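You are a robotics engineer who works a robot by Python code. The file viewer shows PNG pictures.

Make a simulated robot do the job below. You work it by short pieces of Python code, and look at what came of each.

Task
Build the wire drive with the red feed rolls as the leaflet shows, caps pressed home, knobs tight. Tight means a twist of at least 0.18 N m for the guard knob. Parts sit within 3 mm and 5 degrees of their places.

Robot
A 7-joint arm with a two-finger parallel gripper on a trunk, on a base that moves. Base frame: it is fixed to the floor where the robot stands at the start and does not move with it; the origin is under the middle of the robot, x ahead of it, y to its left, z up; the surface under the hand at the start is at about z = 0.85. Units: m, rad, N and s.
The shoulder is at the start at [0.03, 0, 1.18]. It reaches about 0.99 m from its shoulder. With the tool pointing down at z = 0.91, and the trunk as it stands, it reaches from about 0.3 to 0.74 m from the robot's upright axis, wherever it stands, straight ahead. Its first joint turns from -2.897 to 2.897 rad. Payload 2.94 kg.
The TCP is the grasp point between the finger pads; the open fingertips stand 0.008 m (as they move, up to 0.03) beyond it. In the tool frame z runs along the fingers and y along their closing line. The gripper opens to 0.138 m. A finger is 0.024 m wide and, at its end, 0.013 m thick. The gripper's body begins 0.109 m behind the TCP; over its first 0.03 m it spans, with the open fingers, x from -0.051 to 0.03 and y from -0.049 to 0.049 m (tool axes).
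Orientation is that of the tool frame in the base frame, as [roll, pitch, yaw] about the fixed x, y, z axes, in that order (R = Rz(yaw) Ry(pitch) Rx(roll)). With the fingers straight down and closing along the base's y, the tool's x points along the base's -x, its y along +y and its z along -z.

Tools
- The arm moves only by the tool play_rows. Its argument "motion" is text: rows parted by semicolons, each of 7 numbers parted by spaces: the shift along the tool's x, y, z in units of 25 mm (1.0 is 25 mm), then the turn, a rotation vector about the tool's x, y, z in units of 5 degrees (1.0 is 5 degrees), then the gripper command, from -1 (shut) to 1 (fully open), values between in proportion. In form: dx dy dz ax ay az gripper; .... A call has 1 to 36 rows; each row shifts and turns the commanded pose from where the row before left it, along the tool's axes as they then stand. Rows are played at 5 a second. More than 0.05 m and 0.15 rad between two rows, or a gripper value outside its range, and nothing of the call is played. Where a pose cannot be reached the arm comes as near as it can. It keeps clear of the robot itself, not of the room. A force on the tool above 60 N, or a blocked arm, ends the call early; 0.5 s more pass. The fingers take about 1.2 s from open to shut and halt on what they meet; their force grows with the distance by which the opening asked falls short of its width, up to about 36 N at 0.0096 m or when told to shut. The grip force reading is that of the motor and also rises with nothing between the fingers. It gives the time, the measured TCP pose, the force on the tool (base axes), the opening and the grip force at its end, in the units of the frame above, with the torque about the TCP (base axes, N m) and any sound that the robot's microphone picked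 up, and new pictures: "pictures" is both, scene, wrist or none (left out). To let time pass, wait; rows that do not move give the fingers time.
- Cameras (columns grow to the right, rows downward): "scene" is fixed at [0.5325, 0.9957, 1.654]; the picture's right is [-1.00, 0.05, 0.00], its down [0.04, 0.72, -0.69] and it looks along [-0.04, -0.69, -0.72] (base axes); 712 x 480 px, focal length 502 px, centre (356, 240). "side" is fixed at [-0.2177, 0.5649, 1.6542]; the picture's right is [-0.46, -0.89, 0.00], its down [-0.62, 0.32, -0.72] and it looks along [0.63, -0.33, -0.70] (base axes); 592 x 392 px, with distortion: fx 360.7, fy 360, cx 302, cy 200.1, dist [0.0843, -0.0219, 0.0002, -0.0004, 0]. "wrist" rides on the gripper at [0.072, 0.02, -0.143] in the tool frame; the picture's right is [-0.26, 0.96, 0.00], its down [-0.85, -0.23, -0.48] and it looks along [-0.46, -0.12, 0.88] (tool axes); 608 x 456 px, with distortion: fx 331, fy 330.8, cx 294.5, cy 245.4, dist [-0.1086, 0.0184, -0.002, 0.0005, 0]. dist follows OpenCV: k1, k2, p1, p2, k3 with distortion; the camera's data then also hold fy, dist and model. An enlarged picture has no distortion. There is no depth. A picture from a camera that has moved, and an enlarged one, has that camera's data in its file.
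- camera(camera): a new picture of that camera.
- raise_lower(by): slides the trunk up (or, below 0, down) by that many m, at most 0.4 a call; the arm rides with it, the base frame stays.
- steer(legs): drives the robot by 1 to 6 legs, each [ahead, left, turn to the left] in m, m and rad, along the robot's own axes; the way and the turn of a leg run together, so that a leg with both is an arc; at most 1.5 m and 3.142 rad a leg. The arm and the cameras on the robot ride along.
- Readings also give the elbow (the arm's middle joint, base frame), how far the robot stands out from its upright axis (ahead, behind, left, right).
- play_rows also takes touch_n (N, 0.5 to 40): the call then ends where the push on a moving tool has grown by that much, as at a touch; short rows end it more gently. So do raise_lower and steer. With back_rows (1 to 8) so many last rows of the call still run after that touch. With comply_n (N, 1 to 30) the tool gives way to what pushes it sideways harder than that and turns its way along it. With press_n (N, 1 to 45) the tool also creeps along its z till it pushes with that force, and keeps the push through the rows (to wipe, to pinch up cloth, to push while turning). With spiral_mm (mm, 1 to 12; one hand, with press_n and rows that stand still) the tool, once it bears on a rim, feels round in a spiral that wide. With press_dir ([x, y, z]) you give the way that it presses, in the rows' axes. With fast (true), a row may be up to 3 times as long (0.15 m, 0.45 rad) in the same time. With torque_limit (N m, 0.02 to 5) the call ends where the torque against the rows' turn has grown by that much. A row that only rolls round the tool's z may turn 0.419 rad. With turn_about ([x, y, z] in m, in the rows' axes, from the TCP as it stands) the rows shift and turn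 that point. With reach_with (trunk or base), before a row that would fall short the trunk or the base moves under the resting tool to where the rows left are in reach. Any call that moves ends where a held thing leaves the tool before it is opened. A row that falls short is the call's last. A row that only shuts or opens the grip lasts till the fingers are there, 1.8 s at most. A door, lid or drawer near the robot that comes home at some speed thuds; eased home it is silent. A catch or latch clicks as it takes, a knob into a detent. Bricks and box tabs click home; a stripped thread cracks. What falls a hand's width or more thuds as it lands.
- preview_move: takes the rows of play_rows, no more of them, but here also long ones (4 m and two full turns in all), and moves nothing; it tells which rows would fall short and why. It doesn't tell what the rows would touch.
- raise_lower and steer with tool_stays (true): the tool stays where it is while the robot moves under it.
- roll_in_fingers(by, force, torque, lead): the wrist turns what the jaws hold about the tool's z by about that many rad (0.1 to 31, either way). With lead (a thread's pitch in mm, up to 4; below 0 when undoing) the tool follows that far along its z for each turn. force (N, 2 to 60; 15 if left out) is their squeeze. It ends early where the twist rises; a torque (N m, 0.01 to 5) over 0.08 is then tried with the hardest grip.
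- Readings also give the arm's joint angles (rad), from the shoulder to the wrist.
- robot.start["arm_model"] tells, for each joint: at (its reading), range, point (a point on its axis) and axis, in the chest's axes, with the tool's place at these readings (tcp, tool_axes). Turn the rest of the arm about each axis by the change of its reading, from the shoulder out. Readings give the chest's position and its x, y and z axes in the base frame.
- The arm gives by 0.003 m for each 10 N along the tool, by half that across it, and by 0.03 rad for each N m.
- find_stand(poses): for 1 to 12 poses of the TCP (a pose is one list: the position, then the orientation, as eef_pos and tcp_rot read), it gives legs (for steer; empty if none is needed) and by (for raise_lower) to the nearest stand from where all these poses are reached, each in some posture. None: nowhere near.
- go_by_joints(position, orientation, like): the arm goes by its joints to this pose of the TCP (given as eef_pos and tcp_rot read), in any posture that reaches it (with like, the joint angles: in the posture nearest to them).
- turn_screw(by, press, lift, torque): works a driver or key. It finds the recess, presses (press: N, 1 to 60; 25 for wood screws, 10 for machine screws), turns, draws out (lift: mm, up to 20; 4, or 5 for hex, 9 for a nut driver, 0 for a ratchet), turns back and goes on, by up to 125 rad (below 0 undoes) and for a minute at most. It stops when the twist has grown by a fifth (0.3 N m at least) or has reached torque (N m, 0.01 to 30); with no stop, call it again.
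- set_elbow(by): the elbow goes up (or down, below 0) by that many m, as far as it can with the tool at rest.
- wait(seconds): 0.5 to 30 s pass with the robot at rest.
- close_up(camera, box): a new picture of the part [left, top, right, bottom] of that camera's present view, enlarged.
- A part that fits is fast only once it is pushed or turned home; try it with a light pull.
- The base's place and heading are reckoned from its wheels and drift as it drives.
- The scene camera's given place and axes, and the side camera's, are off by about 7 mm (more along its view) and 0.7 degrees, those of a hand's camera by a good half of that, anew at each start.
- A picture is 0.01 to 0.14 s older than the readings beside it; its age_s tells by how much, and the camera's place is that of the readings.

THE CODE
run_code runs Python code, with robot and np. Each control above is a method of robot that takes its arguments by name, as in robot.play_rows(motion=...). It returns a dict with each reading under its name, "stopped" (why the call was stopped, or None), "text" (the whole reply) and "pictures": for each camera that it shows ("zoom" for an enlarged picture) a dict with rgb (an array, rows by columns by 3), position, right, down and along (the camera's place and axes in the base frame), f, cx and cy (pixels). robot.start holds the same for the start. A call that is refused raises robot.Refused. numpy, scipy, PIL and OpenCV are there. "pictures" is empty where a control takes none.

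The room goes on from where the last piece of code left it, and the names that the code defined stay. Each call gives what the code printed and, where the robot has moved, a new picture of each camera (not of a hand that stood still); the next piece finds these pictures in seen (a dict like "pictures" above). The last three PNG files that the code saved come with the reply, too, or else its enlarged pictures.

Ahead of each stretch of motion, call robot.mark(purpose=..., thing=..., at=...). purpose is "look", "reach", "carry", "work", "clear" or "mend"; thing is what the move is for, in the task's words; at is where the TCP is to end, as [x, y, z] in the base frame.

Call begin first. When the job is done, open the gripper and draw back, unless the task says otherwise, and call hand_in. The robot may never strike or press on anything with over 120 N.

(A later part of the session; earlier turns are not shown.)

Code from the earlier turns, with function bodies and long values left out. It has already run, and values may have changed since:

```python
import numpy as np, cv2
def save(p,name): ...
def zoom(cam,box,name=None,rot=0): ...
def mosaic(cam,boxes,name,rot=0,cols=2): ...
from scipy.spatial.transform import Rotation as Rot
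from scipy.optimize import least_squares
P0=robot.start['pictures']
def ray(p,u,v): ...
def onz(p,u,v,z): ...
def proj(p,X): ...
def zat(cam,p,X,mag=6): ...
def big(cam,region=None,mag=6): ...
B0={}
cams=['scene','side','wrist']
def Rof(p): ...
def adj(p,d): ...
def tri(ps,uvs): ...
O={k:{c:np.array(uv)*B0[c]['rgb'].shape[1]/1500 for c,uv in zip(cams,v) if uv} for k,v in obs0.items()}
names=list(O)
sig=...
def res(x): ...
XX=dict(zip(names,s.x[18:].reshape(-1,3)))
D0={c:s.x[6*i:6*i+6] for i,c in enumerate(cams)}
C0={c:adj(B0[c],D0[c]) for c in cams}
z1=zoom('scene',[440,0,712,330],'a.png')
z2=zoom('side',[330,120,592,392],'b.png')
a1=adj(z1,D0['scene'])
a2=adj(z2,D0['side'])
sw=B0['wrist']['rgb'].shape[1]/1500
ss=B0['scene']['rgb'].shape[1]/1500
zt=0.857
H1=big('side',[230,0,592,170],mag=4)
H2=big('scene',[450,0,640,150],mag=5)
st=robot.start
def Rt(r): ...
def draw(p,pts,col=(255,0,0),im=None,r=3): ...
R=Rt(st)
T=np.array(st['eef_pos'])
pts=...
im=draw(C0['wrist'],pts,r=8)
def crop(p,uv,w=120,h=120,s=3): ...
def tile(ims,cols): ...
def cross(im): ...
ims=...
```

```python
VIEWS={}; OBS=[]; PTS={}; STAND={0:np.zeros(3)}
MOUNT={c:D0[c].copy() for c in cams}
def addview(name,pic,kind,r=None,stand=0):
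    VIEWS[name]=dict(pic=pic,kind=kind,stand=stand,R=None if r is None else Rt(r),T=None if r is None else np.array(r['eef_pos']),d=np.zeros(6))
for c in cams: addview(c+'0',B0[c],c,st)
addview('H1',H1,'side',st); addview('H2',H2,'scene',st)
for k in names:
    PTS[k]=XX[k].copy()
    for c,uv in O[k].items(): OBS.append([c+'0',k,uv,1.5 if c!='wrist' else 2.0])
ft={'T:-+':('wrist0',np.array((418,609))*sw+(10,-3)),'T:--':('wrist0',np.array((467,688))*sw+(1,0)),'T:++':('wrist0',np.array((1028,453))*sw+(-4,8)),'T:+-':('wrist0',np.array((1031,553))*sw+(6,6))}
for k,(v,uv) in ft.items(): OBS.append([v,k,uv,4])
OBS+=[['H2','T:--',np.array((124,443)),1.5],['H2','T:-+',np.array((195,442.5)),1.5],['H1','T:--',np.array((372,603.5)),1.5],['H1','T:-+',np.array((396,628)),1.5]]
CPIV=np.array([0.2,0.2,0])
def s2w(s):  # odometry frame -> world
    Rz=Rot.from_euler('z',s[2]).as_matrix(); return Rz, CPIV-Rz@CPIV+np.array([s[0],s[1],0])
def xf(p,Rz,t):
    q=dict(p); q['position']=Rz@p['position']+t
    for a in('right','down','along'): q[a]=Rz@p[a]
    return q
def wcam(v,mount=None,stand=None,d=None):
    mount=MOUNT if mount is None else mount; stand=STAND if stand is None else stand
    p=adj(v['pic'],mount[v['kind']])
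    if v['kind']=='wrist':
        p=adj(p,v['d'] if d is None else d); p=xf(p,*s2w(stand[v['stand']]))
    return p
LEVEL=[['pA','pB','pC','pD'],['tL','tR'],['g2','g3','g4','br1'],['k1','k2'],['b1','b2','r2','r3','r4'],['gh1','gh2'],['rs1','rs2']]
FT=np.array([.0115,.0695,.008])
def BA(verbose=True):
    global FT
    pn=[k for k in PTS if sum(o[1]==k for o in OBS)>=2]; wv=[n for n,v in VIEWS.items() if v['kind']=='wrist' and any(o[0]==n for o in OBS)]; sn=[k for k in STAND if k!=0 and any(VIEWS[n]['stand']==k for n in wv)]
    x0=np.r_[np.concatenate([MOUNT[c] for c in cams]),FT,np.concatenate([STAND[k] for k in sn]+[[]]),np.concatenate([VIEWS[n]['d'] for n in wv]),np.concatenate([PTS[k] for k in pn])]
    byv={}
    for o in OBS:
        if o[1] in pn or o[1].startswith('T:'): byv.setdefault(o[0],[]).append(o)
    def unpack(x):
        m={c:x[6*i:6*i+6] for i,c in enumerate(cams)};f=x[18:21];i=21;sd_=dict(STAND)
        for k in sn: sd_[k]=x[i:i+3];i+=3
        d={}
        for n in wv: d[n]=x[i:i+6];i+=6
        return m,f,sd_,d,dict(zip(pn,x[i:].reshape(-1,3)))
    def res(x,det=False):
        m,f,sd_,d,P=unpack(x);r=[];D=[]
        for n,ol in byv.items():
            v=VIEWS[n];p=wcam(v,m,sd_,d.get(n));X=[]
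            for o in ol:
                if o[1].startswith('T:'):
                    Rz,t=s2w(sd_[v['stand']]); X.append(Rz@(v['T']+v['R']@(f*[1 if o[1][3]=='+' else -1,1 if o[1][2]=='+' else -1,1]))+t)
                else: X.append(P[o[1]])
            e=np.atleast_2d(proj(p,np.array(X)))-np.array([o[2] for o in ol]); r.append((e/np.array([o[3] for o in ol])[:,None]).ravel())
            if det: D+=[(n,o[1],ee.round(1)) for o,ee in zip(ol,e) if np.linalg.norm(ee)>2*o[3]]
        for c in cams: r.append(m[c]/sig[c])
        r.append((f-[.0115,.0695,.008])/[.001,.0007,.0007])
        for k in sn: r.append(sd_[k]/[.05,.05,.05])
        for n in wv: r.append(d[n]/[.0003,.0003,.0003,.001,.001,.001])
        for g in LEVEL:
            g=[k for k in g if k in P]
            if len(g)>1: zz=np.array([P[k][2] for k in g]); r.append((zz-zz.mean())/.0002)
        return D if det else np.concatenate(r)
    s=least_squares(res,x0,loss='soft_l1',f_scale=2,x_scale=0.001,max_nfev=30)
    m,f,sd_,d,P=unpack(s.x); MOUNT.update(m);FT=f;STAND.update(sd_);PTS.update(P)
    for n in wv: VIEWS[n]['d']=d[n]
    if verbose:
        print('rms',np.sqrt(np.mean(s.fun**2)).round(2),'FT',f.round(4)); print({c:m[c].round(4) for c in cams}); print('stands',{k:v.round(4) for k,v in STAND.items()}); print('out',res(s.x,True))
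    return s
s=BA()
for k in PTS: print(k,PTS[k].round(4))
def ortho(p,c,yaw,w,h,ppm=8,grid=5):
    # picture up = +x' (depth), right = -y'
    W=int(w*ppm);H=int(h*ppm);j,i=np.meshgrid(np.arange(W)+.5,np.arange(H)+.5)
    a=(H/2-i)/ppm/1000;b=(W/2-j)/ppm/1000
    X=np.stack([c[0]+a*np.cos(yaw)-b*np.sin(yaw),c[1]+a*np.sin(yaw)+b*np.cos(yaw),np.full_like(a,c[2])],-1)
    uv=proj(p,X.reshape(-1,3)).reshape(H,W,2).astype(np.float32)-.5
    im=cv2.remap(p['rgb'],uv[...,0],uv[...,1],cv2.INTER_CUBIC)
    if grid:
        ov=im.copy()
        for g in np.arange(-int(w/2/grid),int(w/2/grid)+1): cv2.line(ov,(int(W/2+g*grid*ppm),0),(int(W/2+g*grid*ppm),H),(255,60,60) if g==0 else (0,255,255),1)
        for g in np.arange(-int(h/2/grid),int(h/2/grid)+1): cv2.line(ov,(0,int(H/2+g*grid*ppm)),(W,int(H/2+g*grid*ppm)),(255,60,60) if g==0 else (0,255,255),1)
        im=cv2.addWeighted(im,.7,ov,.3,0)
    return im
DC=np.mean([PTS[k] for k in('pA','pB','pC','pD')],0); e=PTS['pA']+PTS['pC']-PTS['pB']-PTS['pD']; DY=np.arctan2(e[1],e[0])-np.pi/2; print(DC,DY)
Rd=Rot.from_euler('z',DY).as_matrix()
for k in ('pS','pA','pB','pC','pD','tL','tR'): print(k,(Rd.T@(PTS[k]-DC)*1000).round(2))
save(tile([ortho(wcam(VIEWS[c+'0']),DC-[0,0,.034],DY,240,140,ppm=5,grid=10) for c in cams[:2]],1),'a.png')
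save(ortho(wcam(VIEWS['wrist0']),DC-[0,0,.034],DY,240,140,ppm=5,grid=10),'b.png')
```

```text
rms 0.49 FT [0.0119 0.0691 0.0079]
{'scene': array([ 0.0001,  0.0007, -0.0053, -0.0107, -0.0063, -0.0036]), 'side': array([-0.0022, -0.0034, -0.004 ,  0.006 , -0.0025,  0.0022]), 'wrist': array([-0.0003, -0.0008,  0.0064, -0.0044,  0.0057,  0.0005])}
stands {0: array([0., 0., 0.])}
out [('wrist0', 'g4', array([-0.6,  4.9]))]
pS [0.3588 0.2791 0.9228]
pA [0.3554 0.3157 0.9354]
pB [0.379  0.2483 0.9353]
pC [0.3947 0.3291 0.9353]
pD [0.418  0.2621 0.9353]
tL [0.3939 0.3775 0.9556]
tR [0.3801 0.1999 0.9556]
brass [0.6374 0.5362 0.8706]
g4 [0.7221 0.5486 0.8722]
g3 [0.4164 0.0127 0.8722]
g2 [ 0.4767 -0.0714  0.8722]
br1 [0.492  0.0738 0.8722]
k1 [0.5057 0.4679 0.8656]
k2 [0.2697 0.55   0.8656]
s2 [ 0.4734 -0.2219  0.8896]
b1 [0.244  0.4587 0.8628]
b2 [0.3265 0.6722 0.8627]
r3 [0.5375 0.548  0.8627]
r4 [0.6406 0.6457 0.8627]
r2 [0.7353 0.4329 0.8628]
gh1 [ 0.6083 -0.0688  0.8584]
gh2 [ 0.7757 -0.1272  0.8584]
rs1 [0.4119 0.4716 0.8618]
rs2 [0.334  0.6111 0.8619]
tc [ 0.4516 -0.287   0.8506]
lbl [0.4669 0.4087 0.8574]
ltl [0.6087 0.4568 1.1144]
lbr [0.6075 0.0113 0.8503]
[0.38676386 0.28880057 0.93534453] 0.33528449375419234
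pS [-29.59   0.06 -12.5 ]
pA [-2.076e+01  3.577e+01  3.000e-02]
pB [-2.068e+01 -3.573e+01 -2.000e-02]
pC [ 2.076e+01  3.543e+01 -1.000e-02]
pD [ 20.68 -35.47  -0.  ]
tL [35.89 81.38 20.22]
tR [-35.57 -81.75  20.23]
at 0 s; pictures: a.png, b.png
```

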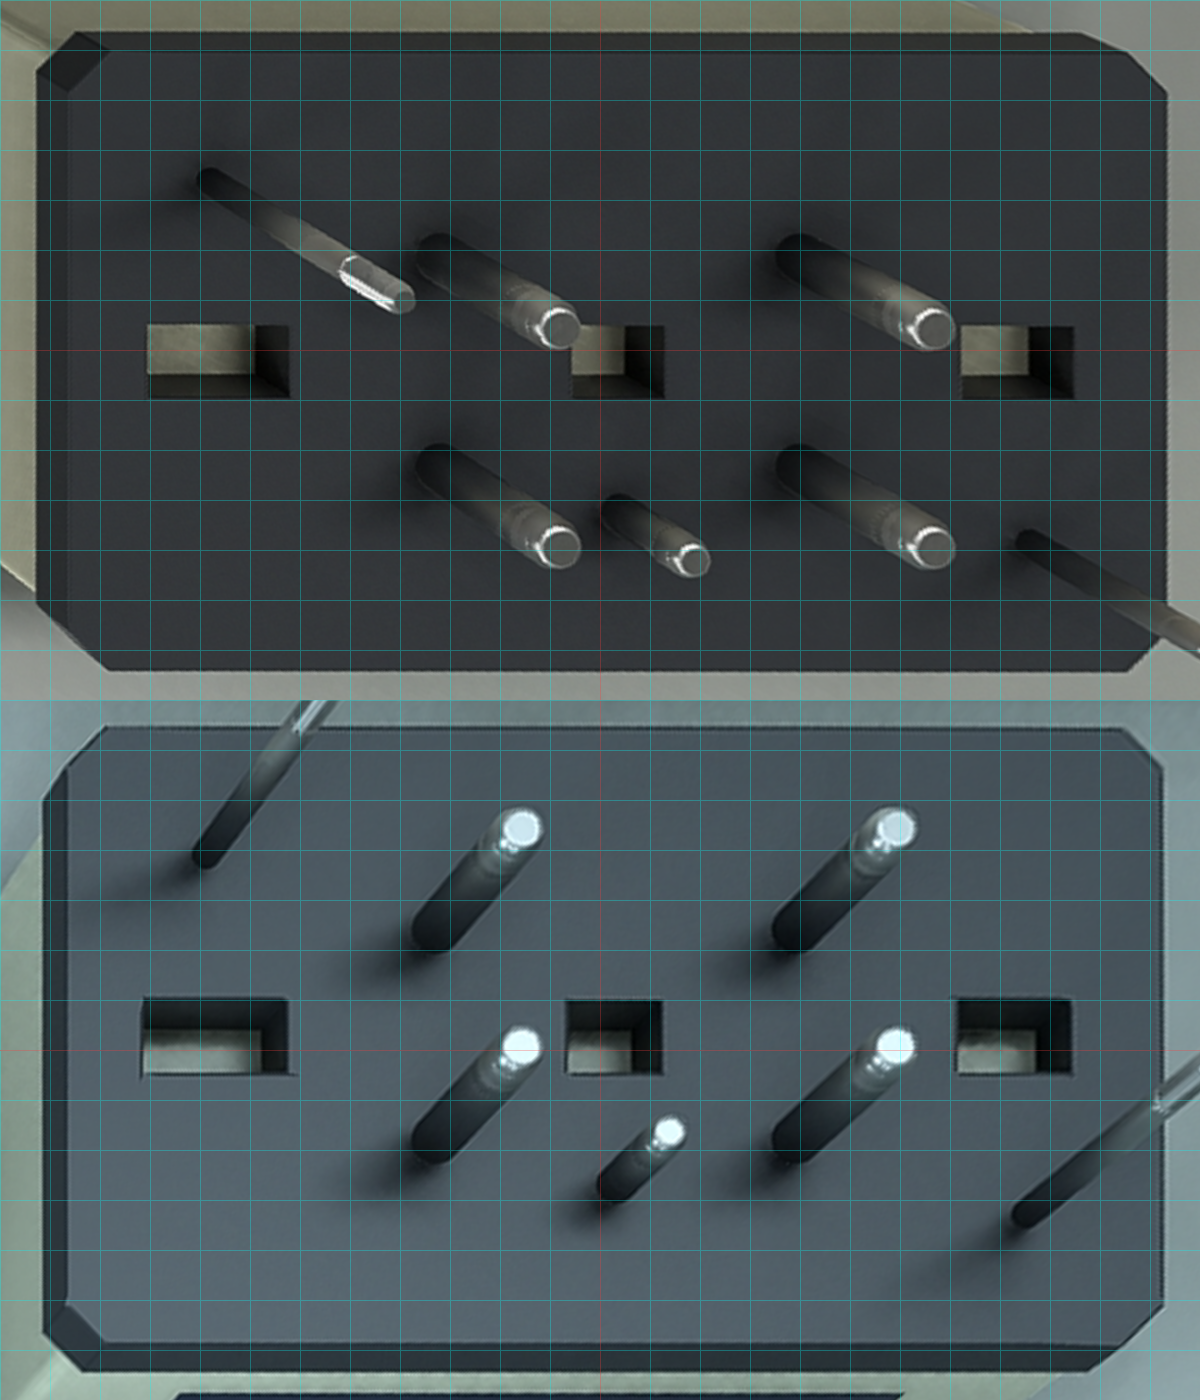

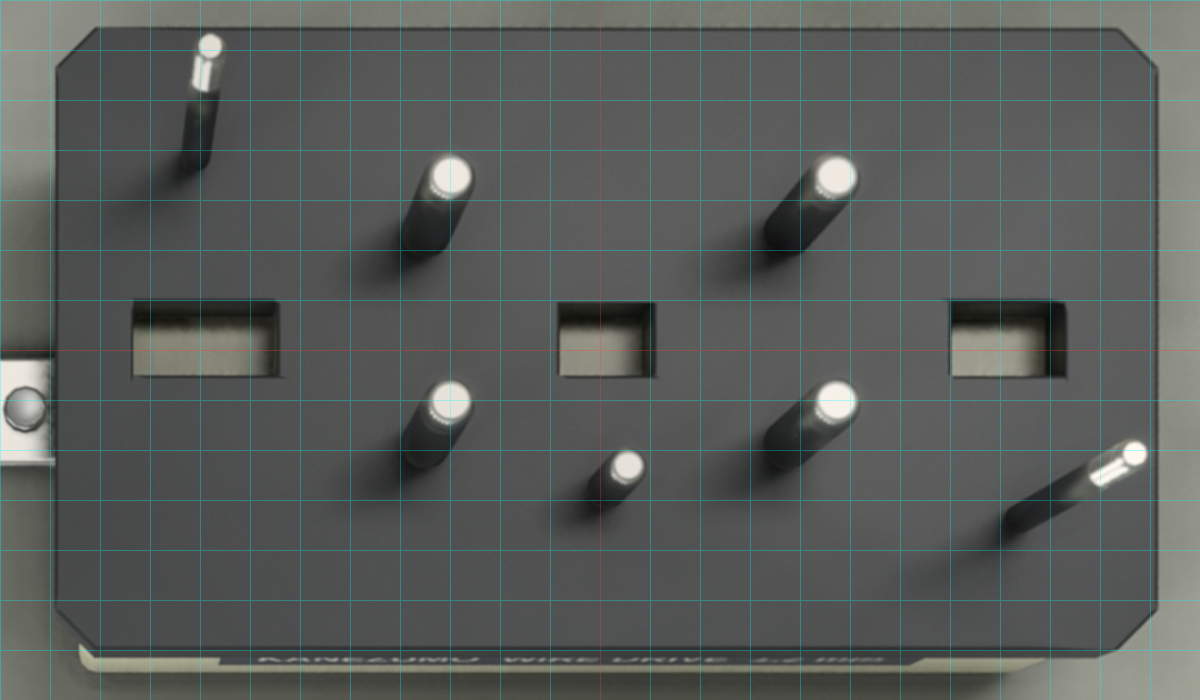

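```python
from scipy.ndimage import map_coordinates, gaussian_filter1d
def fimg(p):
    if '_f' not in p: p['_f']=cv2.GaussianBlur(p['rgb'].astype(np.float32),(0,0),1.0)
    return p['_f']
for v in VIEWS.values(): fimg(v['pic'])
def edges(p,X,Tn,rng,pol=None,chan=None,minmag=0.8):
    uv=np.atleast_2d(proj(p,X));uv2=np.atleast_2d(proj(p,X+Tn*1e-4));t=uv2-uv;t/=np.linalg.norm(t,axis=1)[:,None]+1e-12
    n=np.stack([t[:,1],-t[:,0]],1)
    ds=np.arange(-rng-1,rng+1.01,0.5);im=fimg(p);prof=0
    for o in(-1.5,0,1.5):
        S=(uv[:,None,:]+n[:,None,:]*ds[None,:,None]+o*t[:,None,:]-.5).astype(np.float32)
        prof=prof+cv2.remap(im,S[...,0],S[...,1],cv2.INTER_LINEAR)/3
    g=np.gradient(gaussian_filter1d(prof,1.0,axis=1),0.5,axis=1)
    mag=np.linalg.norm(g,axis=2)/np.sqrt(3) if chan is None else np.maximum(g@np.array(chan,float),0)
    sc=mag*np.exp(-0.5*(ds/rng)**2*1.0)[None]
    ispk=np.zeros_like(sc,bool);ispk[:,1:-1]=(mag[:,1:-1]>=mag[:,:-2])&(mag[:,1:-1]>=mag[:,2:])
    sc=np.where(ispk,sc,0);i=np.clip(sc.argmax(1),1,len(ds)-2);a=np.arange(len(X))
    m0,m1,m2=mag[a,i-1],mag[a,i],mag[a,i+1];off=np.clip(0.5*(m0-m2)/(m0-2*m1+m2-1e-9),-1,1)
    d=ds[i]+off*0.5;H,W=im.shape[:2]
    ok=(sc.max(1)>0)&(m1>minmag)&(uv[:,0]>rng+6)&(uv[:,0]<W-rng-6)&(uv[:,1]>rng+6)&(uv[:,1]<H-rng-6)&(prof.sum(2).min(1)>3)
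    return uv+n*d[:,None],n,ok,m1
def efit(model,x0,views,rngs=(8,4,2.5),prior=None,xs=1e-3,fs=0.5):
    # model(x,i)-> list of (X,T,chan) for view i
    x=np.array(x0,float)
    for rng in rngs:
        data=[]
        for i,p in enumerate(views):
            data.append([edges(p,X,T_,rng,chan=ch) for X,T_,ch in model(x,i)])
        def res(y):
            r=[]
            for i,p in enumerate(views):
                for (X,T_,ch),(e,n,ok,m) in zip(model(y,i),data[i]):
                    r.append((((np.atleast_2d(proj(p,X))-e)*n).sum(1))[ok])
            r=np.concatenate(r)
            if prior is not None: r=np.r_[r,np.repeat((y-x0)/prior,1)]
            return r
        s=least_squares(res,x,loss='cauchy',f_scale=max(fs,rng/5),x_scale=xs); x=s.x
    return x,dict(med=float(np.median(np.abs(s.fun))),n=len(s.fun),inl=float(np.mean(np.abs(s.fun)<1)),data=data)
def circ(c,r,a0=0,a1=2*np.pi,n=72,R=None,chan=None):
    a=a0+(np.arange(n)+.5)*(a1-a0)/n;X=np.stack([np.cos(a),np.sin(a),0*a],1);T_=np.stack([-np.sin(a),np.cos(a),0*a],1)
    if R is not None: X=X@R.T;T_=T_@R.T
    return np.array(c)+r*X,T_,chan
def seg(a,b,n=12,chan=None,m=0.1):
    a=np.array(a,float);b=np.array(b,float);s=np.linspace(m,1-m,n)[:,None];d=(b-a)/np.linalg.norm(b-a)
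    return a+s*(b-a),np.tile(d,(n,1)),chan
def overlay(p,curves,c=None,w=300,h=300,s=2,col=(255,0,255)):
    uv0=proj(p,c) if c is not None else np.atleast_2d(proj(p,np.concatenate([k[0] for k in curves]))).mean(0)
    im=crop(p,uv0,w,h,s)
    for k in curves:
        for uv in np.atleast_2d(proj(p,k[0])):
            q=(uv-uv0+[w/2,h/2])*s-.5
            if np.all(np.abs(q)<5000): cv2.circle(im,(int(q[0]*16),int(q[1]*16)),14,col,-1,cv2.LINE_AA,4)
    return im
def Rz(a): return Rot.from_euler('z',a).as_matrix()
def platecurves(pose,g,campos=None,slots=(0,1,2)):
    c=np.array(pose[:3]);R=Rz(pose[3]);L=lambda a,b:c+R@np.array([a,b,0]);out=[]
    hx,hy,ch=g[:3]
    poly=[(hx,hy-ch),(hx-ch,hy),(-hx+ch,hy),(-hx,hy-ch),(-hx,-hy+ch),(-hx+ch,-hy),(hx-ch,-hy),(hx,-hy+ch)]
    for i in range(8):
        a,b=poly[i],poly[(i+1)%8]; out.append(seg(L(*a),L(*b),n=4 if i%2==0 else 30))
    for j in slots:
        cx_,cy_,sx,sy=g[3+4*j:7+4*j];q=[(cx_+sx,cy_+sy),(cx_-sx,cy_+sy),(cx_-sx,cy_-sy),(cx_+sx,cy_-sy)]
        for i in range(4): out.append(seg(L(*q[i]),L(*q[(i+1)%4]),n=10))
    return out
V3=[wcam(VIEWS[c+'0']) for c in cams]
x0=np.r_[DC[:2],.9053,DY,.0615,.1095,.008, 0,.0795,.0074,.0143, 0,0,.0074,.0094, 0,-.0795,.0074,.0114]
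x,inf=efit(lambda x,i:platecurves(x[:4],x[4:]),x0,V3,rngs=(6,4,2.5))
print(x[:4].round(5),(x[4:]*1000).round(2),inf['med'],inf['inl'])
PL=x.copy()
print('pins rel',[ (k,(Rz(PL[3]).T@(PTS[k]-PL[:3])*1000).round(2)) for k in ('pS','pA','pB','pC','pD','tL','tR')])
save(overlay(V3[2],platecurves(x[:4],x[4:]),w=1100,h=950,s=1),'a.png')
ims=[]
for k,zs in [('brass',(.8706,.860)),('g4',(.8722,.860)),('r3',(.8627,)),('k2',(.8656,)),('s2',(.8896,))]:
    for z_ in zs: ims.append(ortho(V3[0],np.r_[PTS[k][:2],z_],0,56,56,ppm=7))
ims.append(ortho(V3[0],onz(V3[0],*(np.array((1064,801))*ss),.865),0,56,56,ppm=7))
save(tile(ims,4),'b.png')
```

```text
[0.38676 0.28862 0.90632 0.33402] [ 6.1380e+01  1.0917e+02  7.7900e+00  4.0000e-02  7.9350e+01  7.3600e+00
  1.4730e+01  5.0000e-02 -5.0000e-02  7.3000e+00  9.7200e+00  7.0000e-02
 -7.9380e+01  7.3100e+00  1.1630e+01] 0.4605679064504062 0.6549479166666666
pins rel [('pS', array([-29.52,   0.2 ,  16.52])), ('pA', array([-20.74,  35.91,  29.05])), ('pB', array([-20.57, -35.58,  29.  ])), ('pC', array([20.78, 35.62, 29.01])), ('pD', array([ 20.79, -35.27,  29.02])), ('tL', array([35.86, 81.6 , 49.24])), ('tR', array([-35.4 , -81.62,  49.25]))]
at 0 s; pictures: a.png, b.png
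```

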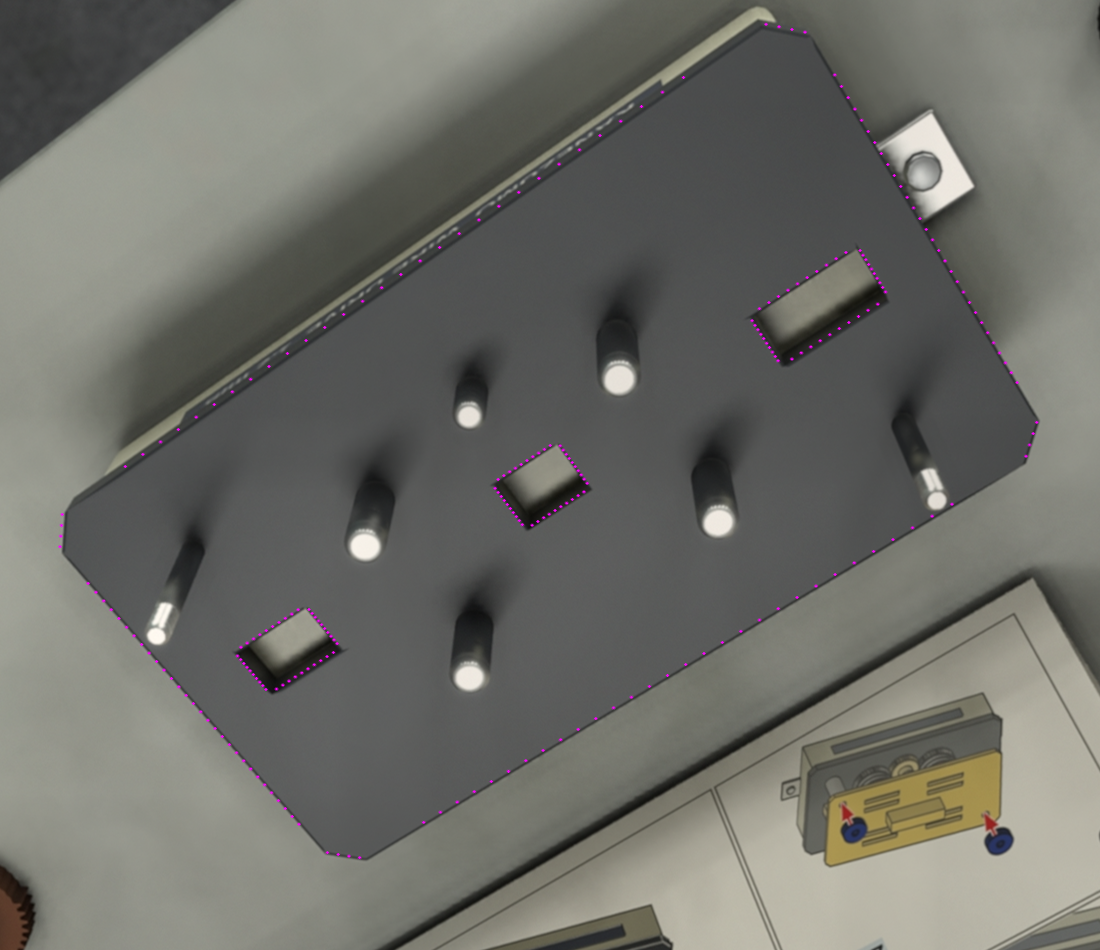

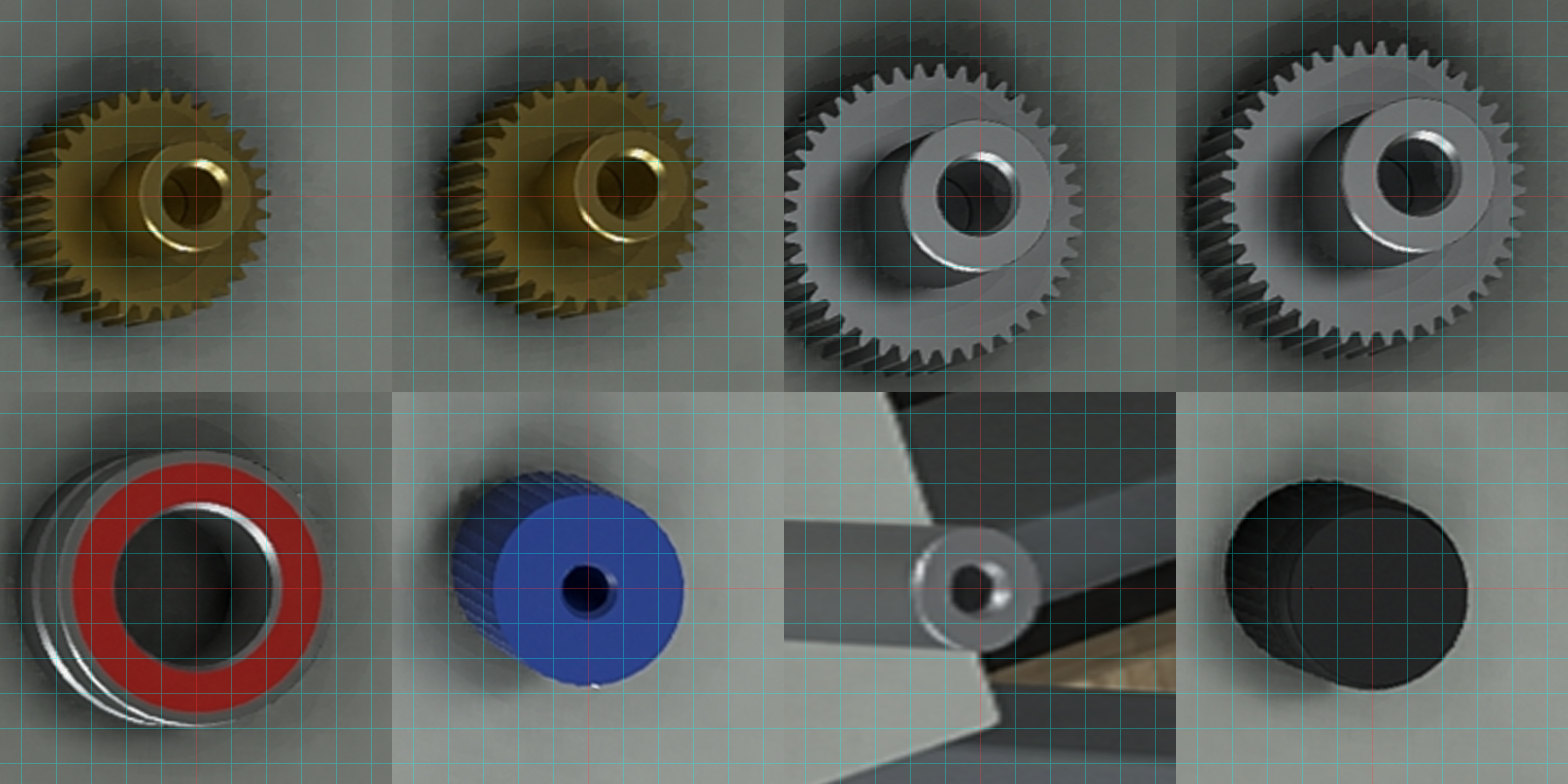

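```python
ZT=0.8505
Vs,Vd,Vw=V3
tp=[onz(Vs,*(np.array(p)*ss),ZT) for p in [(767,91),(1498,1068),(31,256),(232,1360)]]
e=tp[1]-tp[0];TY=np.arctan2(e[1],e[0])-np.pi/2;RT=Rz(TY);print(TY)
def uv_(X): return RT.T@np.array(X,float)
def xy_(u,v,z=0): return RT@np.array([u,v,z],float)
print([uv_(t).round(3) for t in tp])
for k,p,z in [('g1',(241,254),.8722),('s1',(306,281),.8896),('r1',(179,445),.8627),('c2',(229,694),.865),('c1',(670,134),.865),('c3',(1064,801),.865),('c4',(1364,977),.865),('br2',(233,541),.8722),('ltr',(317,40),1.1144)]:
    PTS[k]=onz(Vs,*(np.array(p)*ss),z)
for k in PTS: print(k,uv_(PTS[k]).round(3),end='; ')
sdc=adj(P0['side'],MOUNT['side']); print('seam',uv_(onz(sdc,5,270,ZT)).round(3),uv_(onz(sdc,80,392,ZT)).round(3))
za=adj(zoom('scene',[450,120,660,290]),MOUNT['scene']); zb=adj(zoom('side',[340,230,592,392]),MOUNT['side'])
ims=[]
for p in (za,zb,Vw):
    im=p['rgb'].copy()
    for x_,col in ((0.0,(255,0,0)),(0.05,(0,255,0)),(0.10,(255,255,0)),(0.15,(255,0,255))):
        im=draw(p,[(x_,y,.835) for y in np.arange(-.2,.201,.05)],col,im,r=3 if p is not Vw else 10)
    ims.append(im if p is not Vw else cv2.resize(im[:1000,:1900],None,fx=.6,fy=.6,interpolation=cv2.INTER_AREA))
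save(tile(ims[:2],2),'a.png');save(ims[2],'b.png')
```

```text
0.33462158612559634
[array([ 0.332, -0.42 ,  0.85 ]), array([0.332, 0.543, 0.85 ]), array([ 0.945, -0.417,  0.85 ]), array([0.948, 0.447, 0.85 ])]
pS [0.431 0.146 0.923]; pA [0.439 0.182 0.935]; pB [0.44  0.11  0.935]; pC [0.481 0.181 0.935]; pD [0.481 0.11  0.935]; tL [0.496 0.227 0.956]; tR [0.425 0.064 0.956]; brass [0.778 0.297 0.871]; g4 [0.862 0.281 0.872]; g3 [ 0.398 -0.125  0.872]; g2 [ 0.427 -0.224  0.872]; br1 [ 0.489 -0.092  0.872]; k1 [0.631 0.276 0.866]; k2 [0.435 0.431 0.866]; s2 [ 0.374 -0.365  0.89 ]; b1 [0.381 0.353 0.863]; b2 [0.529 0.528 0.863]; r3 [0.688 0.341 0.863]; r4 [0.817 0.399 0.863]; r2 [0.837 0.167 0.863]; gh1 [ 0.552 -0.265  0.858]; gh2 [ 0.691 -0.375  0.858]; rs1 [0.544 0.31  0.862]; rs2 [0.516 0.468 0.862]; tc [ 0.332 -0.419  0.851]; lbl [0.575 0.233 0.857]; ltl [0.725 0.232 1.114]; lbr [ 0.577 -0.189  0.85 ]; g1 [ 0.795 -0.329  0.872]; s1 [ 0.759 -0.255  0.89 ]; r1 [ 0.873 -0.147  0.863]; c2 [0.88  0.08  0.865]; c1 [ 0.439 -0.369  0.865]; c3 [0.462 0.329 0.865]; c4 [0.372 0.481 0.865]; br2 [ 0.855 -0.035  0.872]; ltr [ 0.725 -0.183  1.114]; seam [0.943 0.714 0.85 ] [0.503 0.713 0.85 ]
at 0 s; pictures: a.png, b.png
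```

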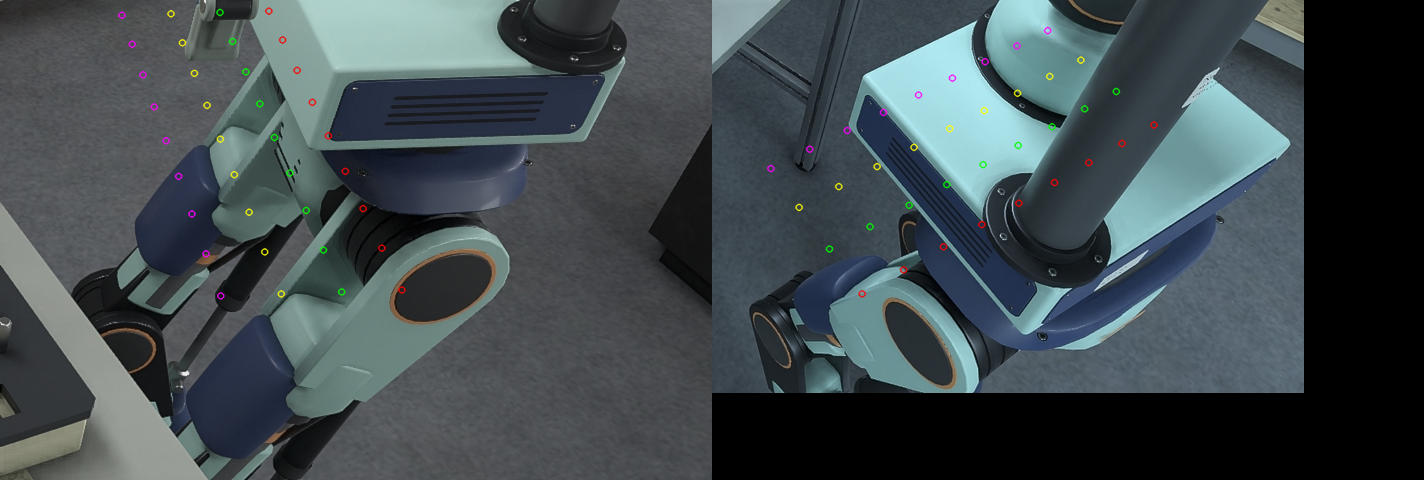

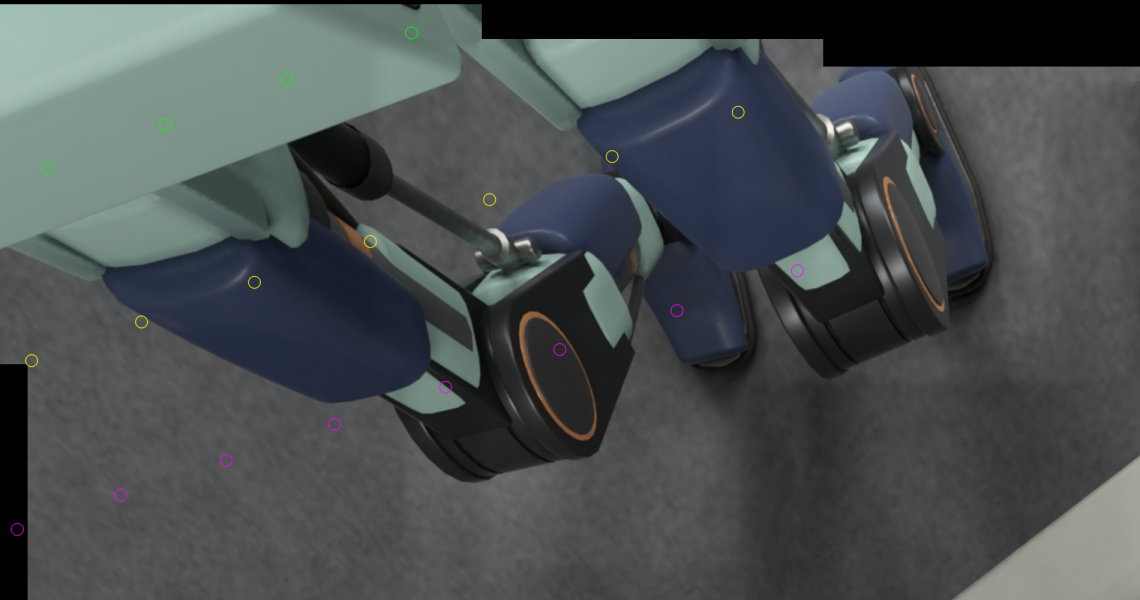

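```python
LAST=st; LOG=[]
def show(r):
    print('t',r['time'],'pos',np.round(r['eef_pos'],4),'rot',np.round(r['tcp_rot'],3),'F',r['force'],'Tq',r['wrist_torque'],'gap',r['finger_gap'],'gf',r['grasp_force'],'stop',r['stopped'])
def arc_leg(d,th):
    k=1 if abs(th)<1e-6 else th/(2*np.sin(th/2)); a=Rz(-th/2)[:2,:2]@np.array(d[:2])*k
    return [float(a[0]),float(a[1]),float(th)]
robot.mark(purpose='reach',thing='brass gear',at=[float(PTS['brass'][0]),float(PTS['brass'][1]),0.89])
leg=arc_leg(xy_(0.17,0.39),TY); print(leg,xy_(0.17,0.39))
r=robot.steer(legs=[leg]); LAST=r; print(r['text'])
```

```text
[0.10315955809811563, 0.41479694825077384, 0.33462158612559634] [0.0324903  0.42419852 0.        ]
time: 5.1
eef_pos: [0.2054, 0.8202, 1.2237]
tcp_rot: [-3.14, -0.002, -2.82]
force: [-0.1, -0.4, 0.0]
wrist_torque: [-0.04, -0.02, -0.02]
finger_gap: 0.1381
grasp_force: 0.2
joint angles: [-0.321, 0.099, 0.616, 1.698, -0.059, 1.365, 0.948]
elbow: [0.1007, 0.4878, 1.539]
trunk travel left (down, up): [-0.4, 0.053]
robot x, y, heading: [0.0328, 0.4266, 0.322]
stands out: [0.341, 0.283, 0.414, 0.283]
chest position: [0.032, 0.4245, 1.1799]
chest axes: [[0.9485, 0.3168, 0.0001], [-0.3168, 0.9485, -0.0003], [-0.0002, 0.0003, 1.0]]
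at 5 s; pictures: scene, wrist, side
```

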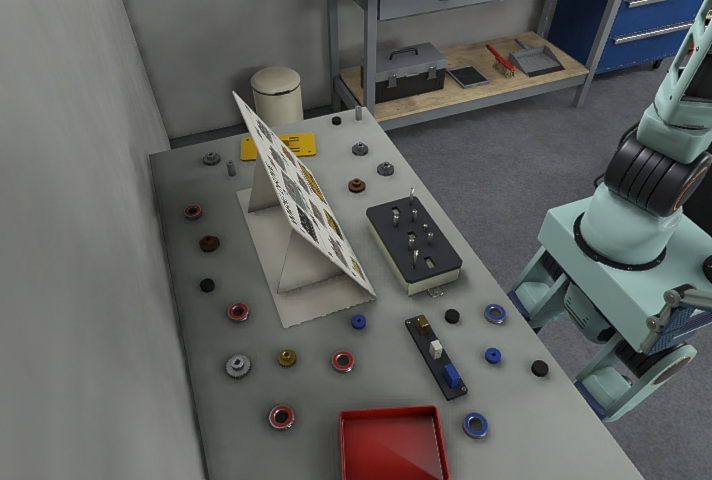

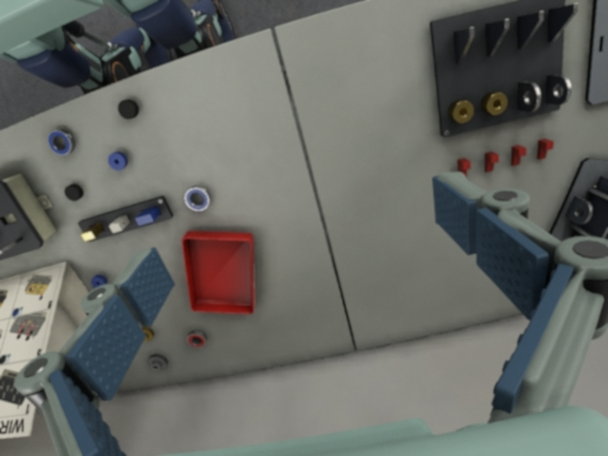

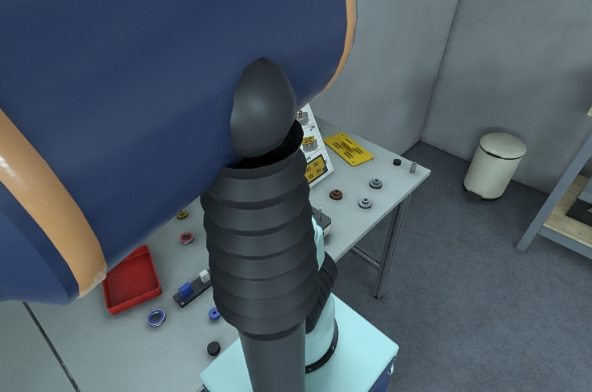

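```python
CUR=1; STAND[1]=np.zeros(3)
W1=big('wrist',[0,90,230,390]); fimg(W1); addview('w1',W1,'wrist',LAST,CUR)
p=wcam(VIEWS['w1'])
im=draw(p,[PTS[k] for k in ('b1','b2','r4','k2','k1','g4','brass','rs1','rs2','c3','c4','lbl')],r=5)
print(im.shape); save(im,'a.png')
```

```text
(1948, 1516, 3)
at 5 s; pictures: a.png
```

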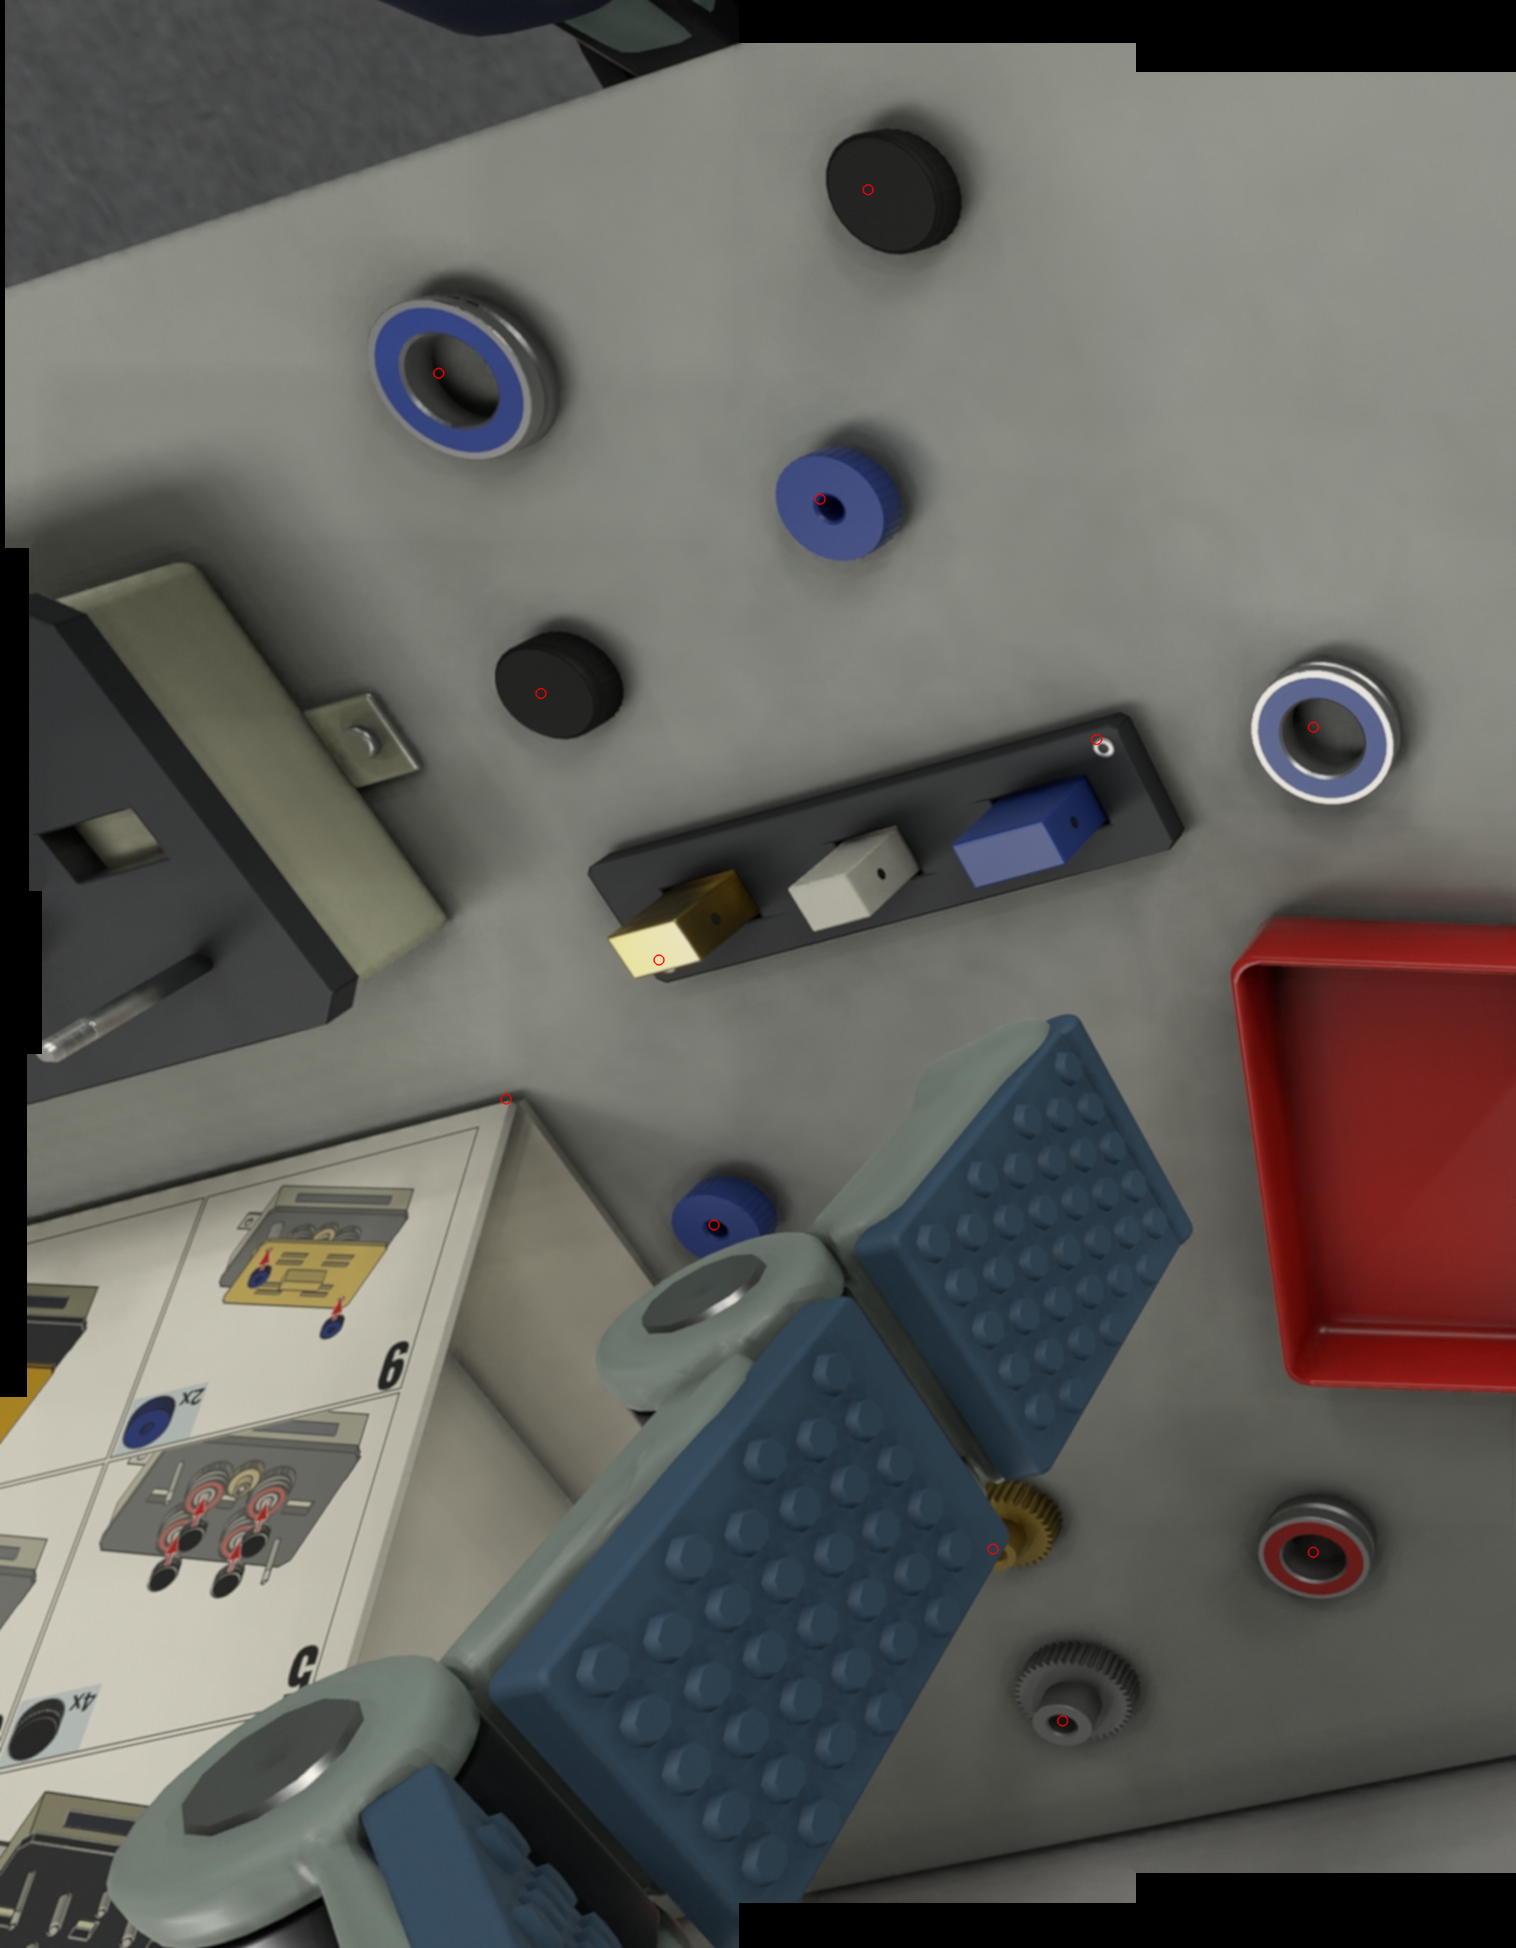

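```python
RED=np.array([1,-.5,-.5]);BLU=np.array([-.5,-.5,1]);GRY=np.ones(3)/3
KIND={'roll':[(.0178,RED),(.0122,-RED)],'broll':[(.0178,BLU),(.0122,-BLU)],'knob':[(.0137,None),(.0040,None)],'gear':[(.0105,None),(.0060,None)],'brass':[(.0077,None),(.0051,None)],
'pin':[(.0036,GRY)],'spin':[(.0028,GRY)],'stud':[(.002,GRY)],'spacer':[(.0088,None),(.0042,None)],'hole':[(.0036,-GRY)],'screw':[(.0036,None),(.002,None)]}
def kind(k):
    if k=='brass': return 'brass'
    if k[:2]=='br' or (k[0]=='g' and k[1].isdigit()): return 'gear'
    if k[:2]=='gh': return 'hole'
    if k[:2]=='rs': return 'screw'
    if k=='pS': return 'spin'
    return {'r':'roll','b':'broll','k':'knob','p':'pin','t':'stud','s':'spacer','c':'cap'}[k[0]]
def detect(p,k,X0=None,rngs=(6,3,2),kd=None):
    X0=PTS[k] if X0 is None else X0; K=KIND[kd or kind(k)]
    m=lambda x,i:[circ([x[0],x[1],X0[2]],x[2+j],chan=K[j][1],n=60) for j in range(len(K))]
    x,inf=efit(m,np.r_[X0[:2],[a[0] for a in K]],[p],rngs=rngs,prior=np.r_[.01,.01,[.0002]*len(K)])
    return np.r_[x[:2],X0[2]],x[2:],inf,m(x,0)
def setobs(vn,k,uv,sg):
    OBS[:]=[o for o in OBS if not(o[0]==vn and o[1]==k)]; OBS.append([vn,k,np.array(uv,float),sg])
for k,uv in dict(b1=(449,382),b2=(1322,736),r4=(1314,1557),k2=(829,508),g4=(1061,1724),rs2=(1103,746),k1=(716,1227)).items(): setobs('w1',k,uv,2)
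s=BA(False)
ims=[]
for vn in ('scene0','side0','wrist0','w1'):
    p=wcam(VIEWS[vn])
    ks=[o[1] for o in OBS if o[0]==vn and o[1][0] not in 'Tl' and o[1]!='tc']+(['r1','g1','s1'] if vn=='scene0' else [])
    for k in ks:
        if (vn,k)==('w1','k1'): continue
        X,rr,inf,cv=detect(p,k,rngs=(4,2.5,2)); good=inf['inl']>.7 and np.linalg.norm(proj(p,X)-proj(p,PTS[k]))<6
        print(vn,k,((X-PTS[k])[:2]*1000).round(2),(rr*1000).round(2),round(inf['inl'],2),good)
        if good: setobs(vn,k,proj(p,X),0.5 if kind(k) in('roll','broll') else 0.8)
        if good and k in('r1','g1','s1'): PTS[k]=X
        if vn!='side0': ims.append(overlay(p,cv,X,w=150,h=150,s=1))
save(tile(ims,10),'a.png')
s=BA()
```

```text
scene0 pS [-0.63 -0.69] [3.37] 0.98 True
scene0 pA [-0.26 -0.04] [4.14] 0.92 True
scene0 pB [-0.46 -0.12] [4.14] 0.92 True
scene0 pC [-0.13  0.33] [4.09] 0.8 True
scene0 pD [ 0.01 -0.22] [4.14] 0.9 True
scene0 tL [0.18 0.87] [3.06] 0.82 True
scene0 tR [-0.39  3.62] [2.45] 0.85 False
scene0 brass [-0.12  0.5 ] [7.89 4.3 ] 0.87 True
scene0 g4 [-0.06  0.47] [10.74  5.75] 0.73 True
scene0 g3 [-0.34  0.62] [11.01  5.02] 0.97 True
scene0 g2 [-0.59 -0.01] [11.03  4.96] 0.96 True
scene0 br1 [-0.04 -0.25] [10.77  5.12] 0.95 True
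scene0 k1 [-0.06 -0.38] [13.65  3.83] 0.82 True
scene0 k2 [-0.2   0.31] [13.81  3.28] 0.8 True
scene0 s2 [-0.29  1.03] [9.09 3.06] 0.97 True
scene0 b1 [-0.44 -0.35] [17.88 12.1 ] 1.0 True
scene0 b2 [-0.07  0.48] [17.88 12.11] 1.0 True
scene0 r3 [ 0.05 -0.21] [17.84 12.11] 1.0 True
scene0 r4 [0.06 0.19] [17.82 12.12] 1.0 True
scene0 r2 [ 0.16 -0.02] [17.8  12.09] 1.0 True
scene0 gh1 [-0.1   0.67] [3.56] 1.0 True
scene0 gh2 [-0.05  0.76] [3.54] 1.0 True
scene0 rs1 [-0.54  0.28] [3.07 1.51] 0.94 True
scene0 rs2 [-0.31  0.02] [3.04 1.47] 0.93 True
scene0 r1 [0.42 0.14] [17.72 12.09] 1.0 True
scene0 g1 [ 0.56 -0.41] [10.86  5.02] 0.97 True
scene0 s1 [0.14 0.92] [8.99 3.2 ] 0.94 True
side0 pS [ 0.21 -0.41] [2.58] 0.97 True
side0 pA [-0.04 -0.18] [3.37] 0.98 True
side0 pB [-0.03 -0.19] [3.34] 0.98 True
side0 pC [-0.03  0.13] [3.43] 0.92 True
side0 pD [ 0.23 -0.32] [3.49] 0.89 True
side0 tL [ 0.42 -0.26] [1.9] 0.98 True
side0 tR [ 0.1  -0.21] [1.84] 1.0 True
side0 brass [-0.41  0.19] [7.82 4.37] 0.96 True
side0 g4 [-0.76  0.47] [10.83  5.43] 0.91 True
side0 g3 [0.01 0.07] [10.47  5.5 ] 0.99 True
side0 g2 [-0.07 -0.8 ] [10.8   5.33] 0.9 True
side0 br1 [ 0.15 -0.55] [10.71  5.22] 0.93 True
side0 k1 [-0.16 -0.16] [13.72  3.35] 0.98 True
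side0 k2 [ 0.03 -0.16] [13.63  3.84] 0.82 True
side0 s2 [-0.59 -0.22] [9.05 3.21] 0.92 True
side0 b1 [ 0.03 -0.37] [17.75 12.  ] 0.99 True
side0 b2 [0.11 0.38] [17.76 12.03] 1.0 True
side0 r3 [ 0.04 -0.08] [17.77 12.08] 1.0 True
side0 r4 [-0.2   0.35] [17.76 12.04] 1.0 True
side0 r2 [0.07 0.17] [17.73 12.07] 1.0 True
side0 gh1 [-0.76 -0.49] [3.51] 1.0 True
side0 gh2 [-0.83 -0.35] [3.49] 1.0 True
side0 rs1 [-0.47  0.15] [2.86 1.28] 0.97 True
side0 rs2 [-0.38 -0.24] [2.89 1.41] 0.98 True
wrist0 pS [ 0.48 -0.17] [3.04] 0.76 True
wrist0 pA [ 0.37 -0.04] [3.86] 0.71 True
wrist0 pB [0.34 0.01] [3.85] 0.67 False
wrist0 pC [0.45 0.19] [3.8] 0.7 False
wrist0 pD [ 1.19 -0.3 ] [3.46] 0.84 True
wrist0 tL [1.12 0.02] [2.01] 1.0 True
wrist0 tR [ 0.71 -0.11] [2.02] 1.0 True
wrist0 brass [1.15 0.81] [7.8  4.15] 0.83 True
wrist0 g4 [1.45 1.12] [10.96  5.21] 0.89 True
wrist0 br1 [ 1.24 -0.31] [10.68  5.12] 0.92 True
wrist0 k1 [0.91 0.19] [13.81  3.3 ] 0.67 False
wrist0 k2 [0.64 0.11] [13.81  3.28] 0.76 True
wrist0 s2 [0.79 0.49] [8.95 3.2 ] 0.82 True
wrist0 b1 [0.82 0.04] [17.85 12.1 ] 1.0 True
wrist0 b2 [0.95 1.25] [17.85 12.1 ] 0.97 False
wrist0 gh1 [ 0.93 -0.3 ] [3.57] 1.0 True
wrist0 gh2 [ 1.29 -0.57] [3.56] 1.0 True
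wrist0 rs1 [0.53 0.6 ] [2.93 2.93] 0.98 True
wrist0 rs2 [0.64 0.36] [3.04 1.43] 0.98 True
w1 b1 [ 0.28 -0.04] [17.76 12.04] 1.0 True
w1 b2 [0.73 0.53] [17.75 12.02] 1.0 True
w1 r4 [ 1.1  -0.02] [17.73 12.05] 1.0 True
w1 k2 [ 0.46 -0.02] [13.66  3.94] 0.91 True
w1 g4 [0.33 0.26] [10.85  5.1 ] 0.94 True
w1 rs2 [0.28 0.08] [2.65 2.65] 0.98 True
rms 0.43 FT [0.0119 0.0692 0.0079]
{'scene': array([ 0.001 ,  0.0008, -0.0047, -0.0102, -0.0072, -0.0036]), 'side': array([-0.002 , -0.0027, -0.0036,  0.0068, -0.0027,  0.003 ]), 'wrist': array([-0.0001, -0.0006,  0.0062, -0.0035,  0.0047,  0.0005])}
stands {0: array([0., 0., 0.]), 1: array([ 0.0006, -0.0026,  0.007 ])}
out [('wrist0', 'b2', array([4.4, 2.6]))]
at 5 s; pictures: a.png
```

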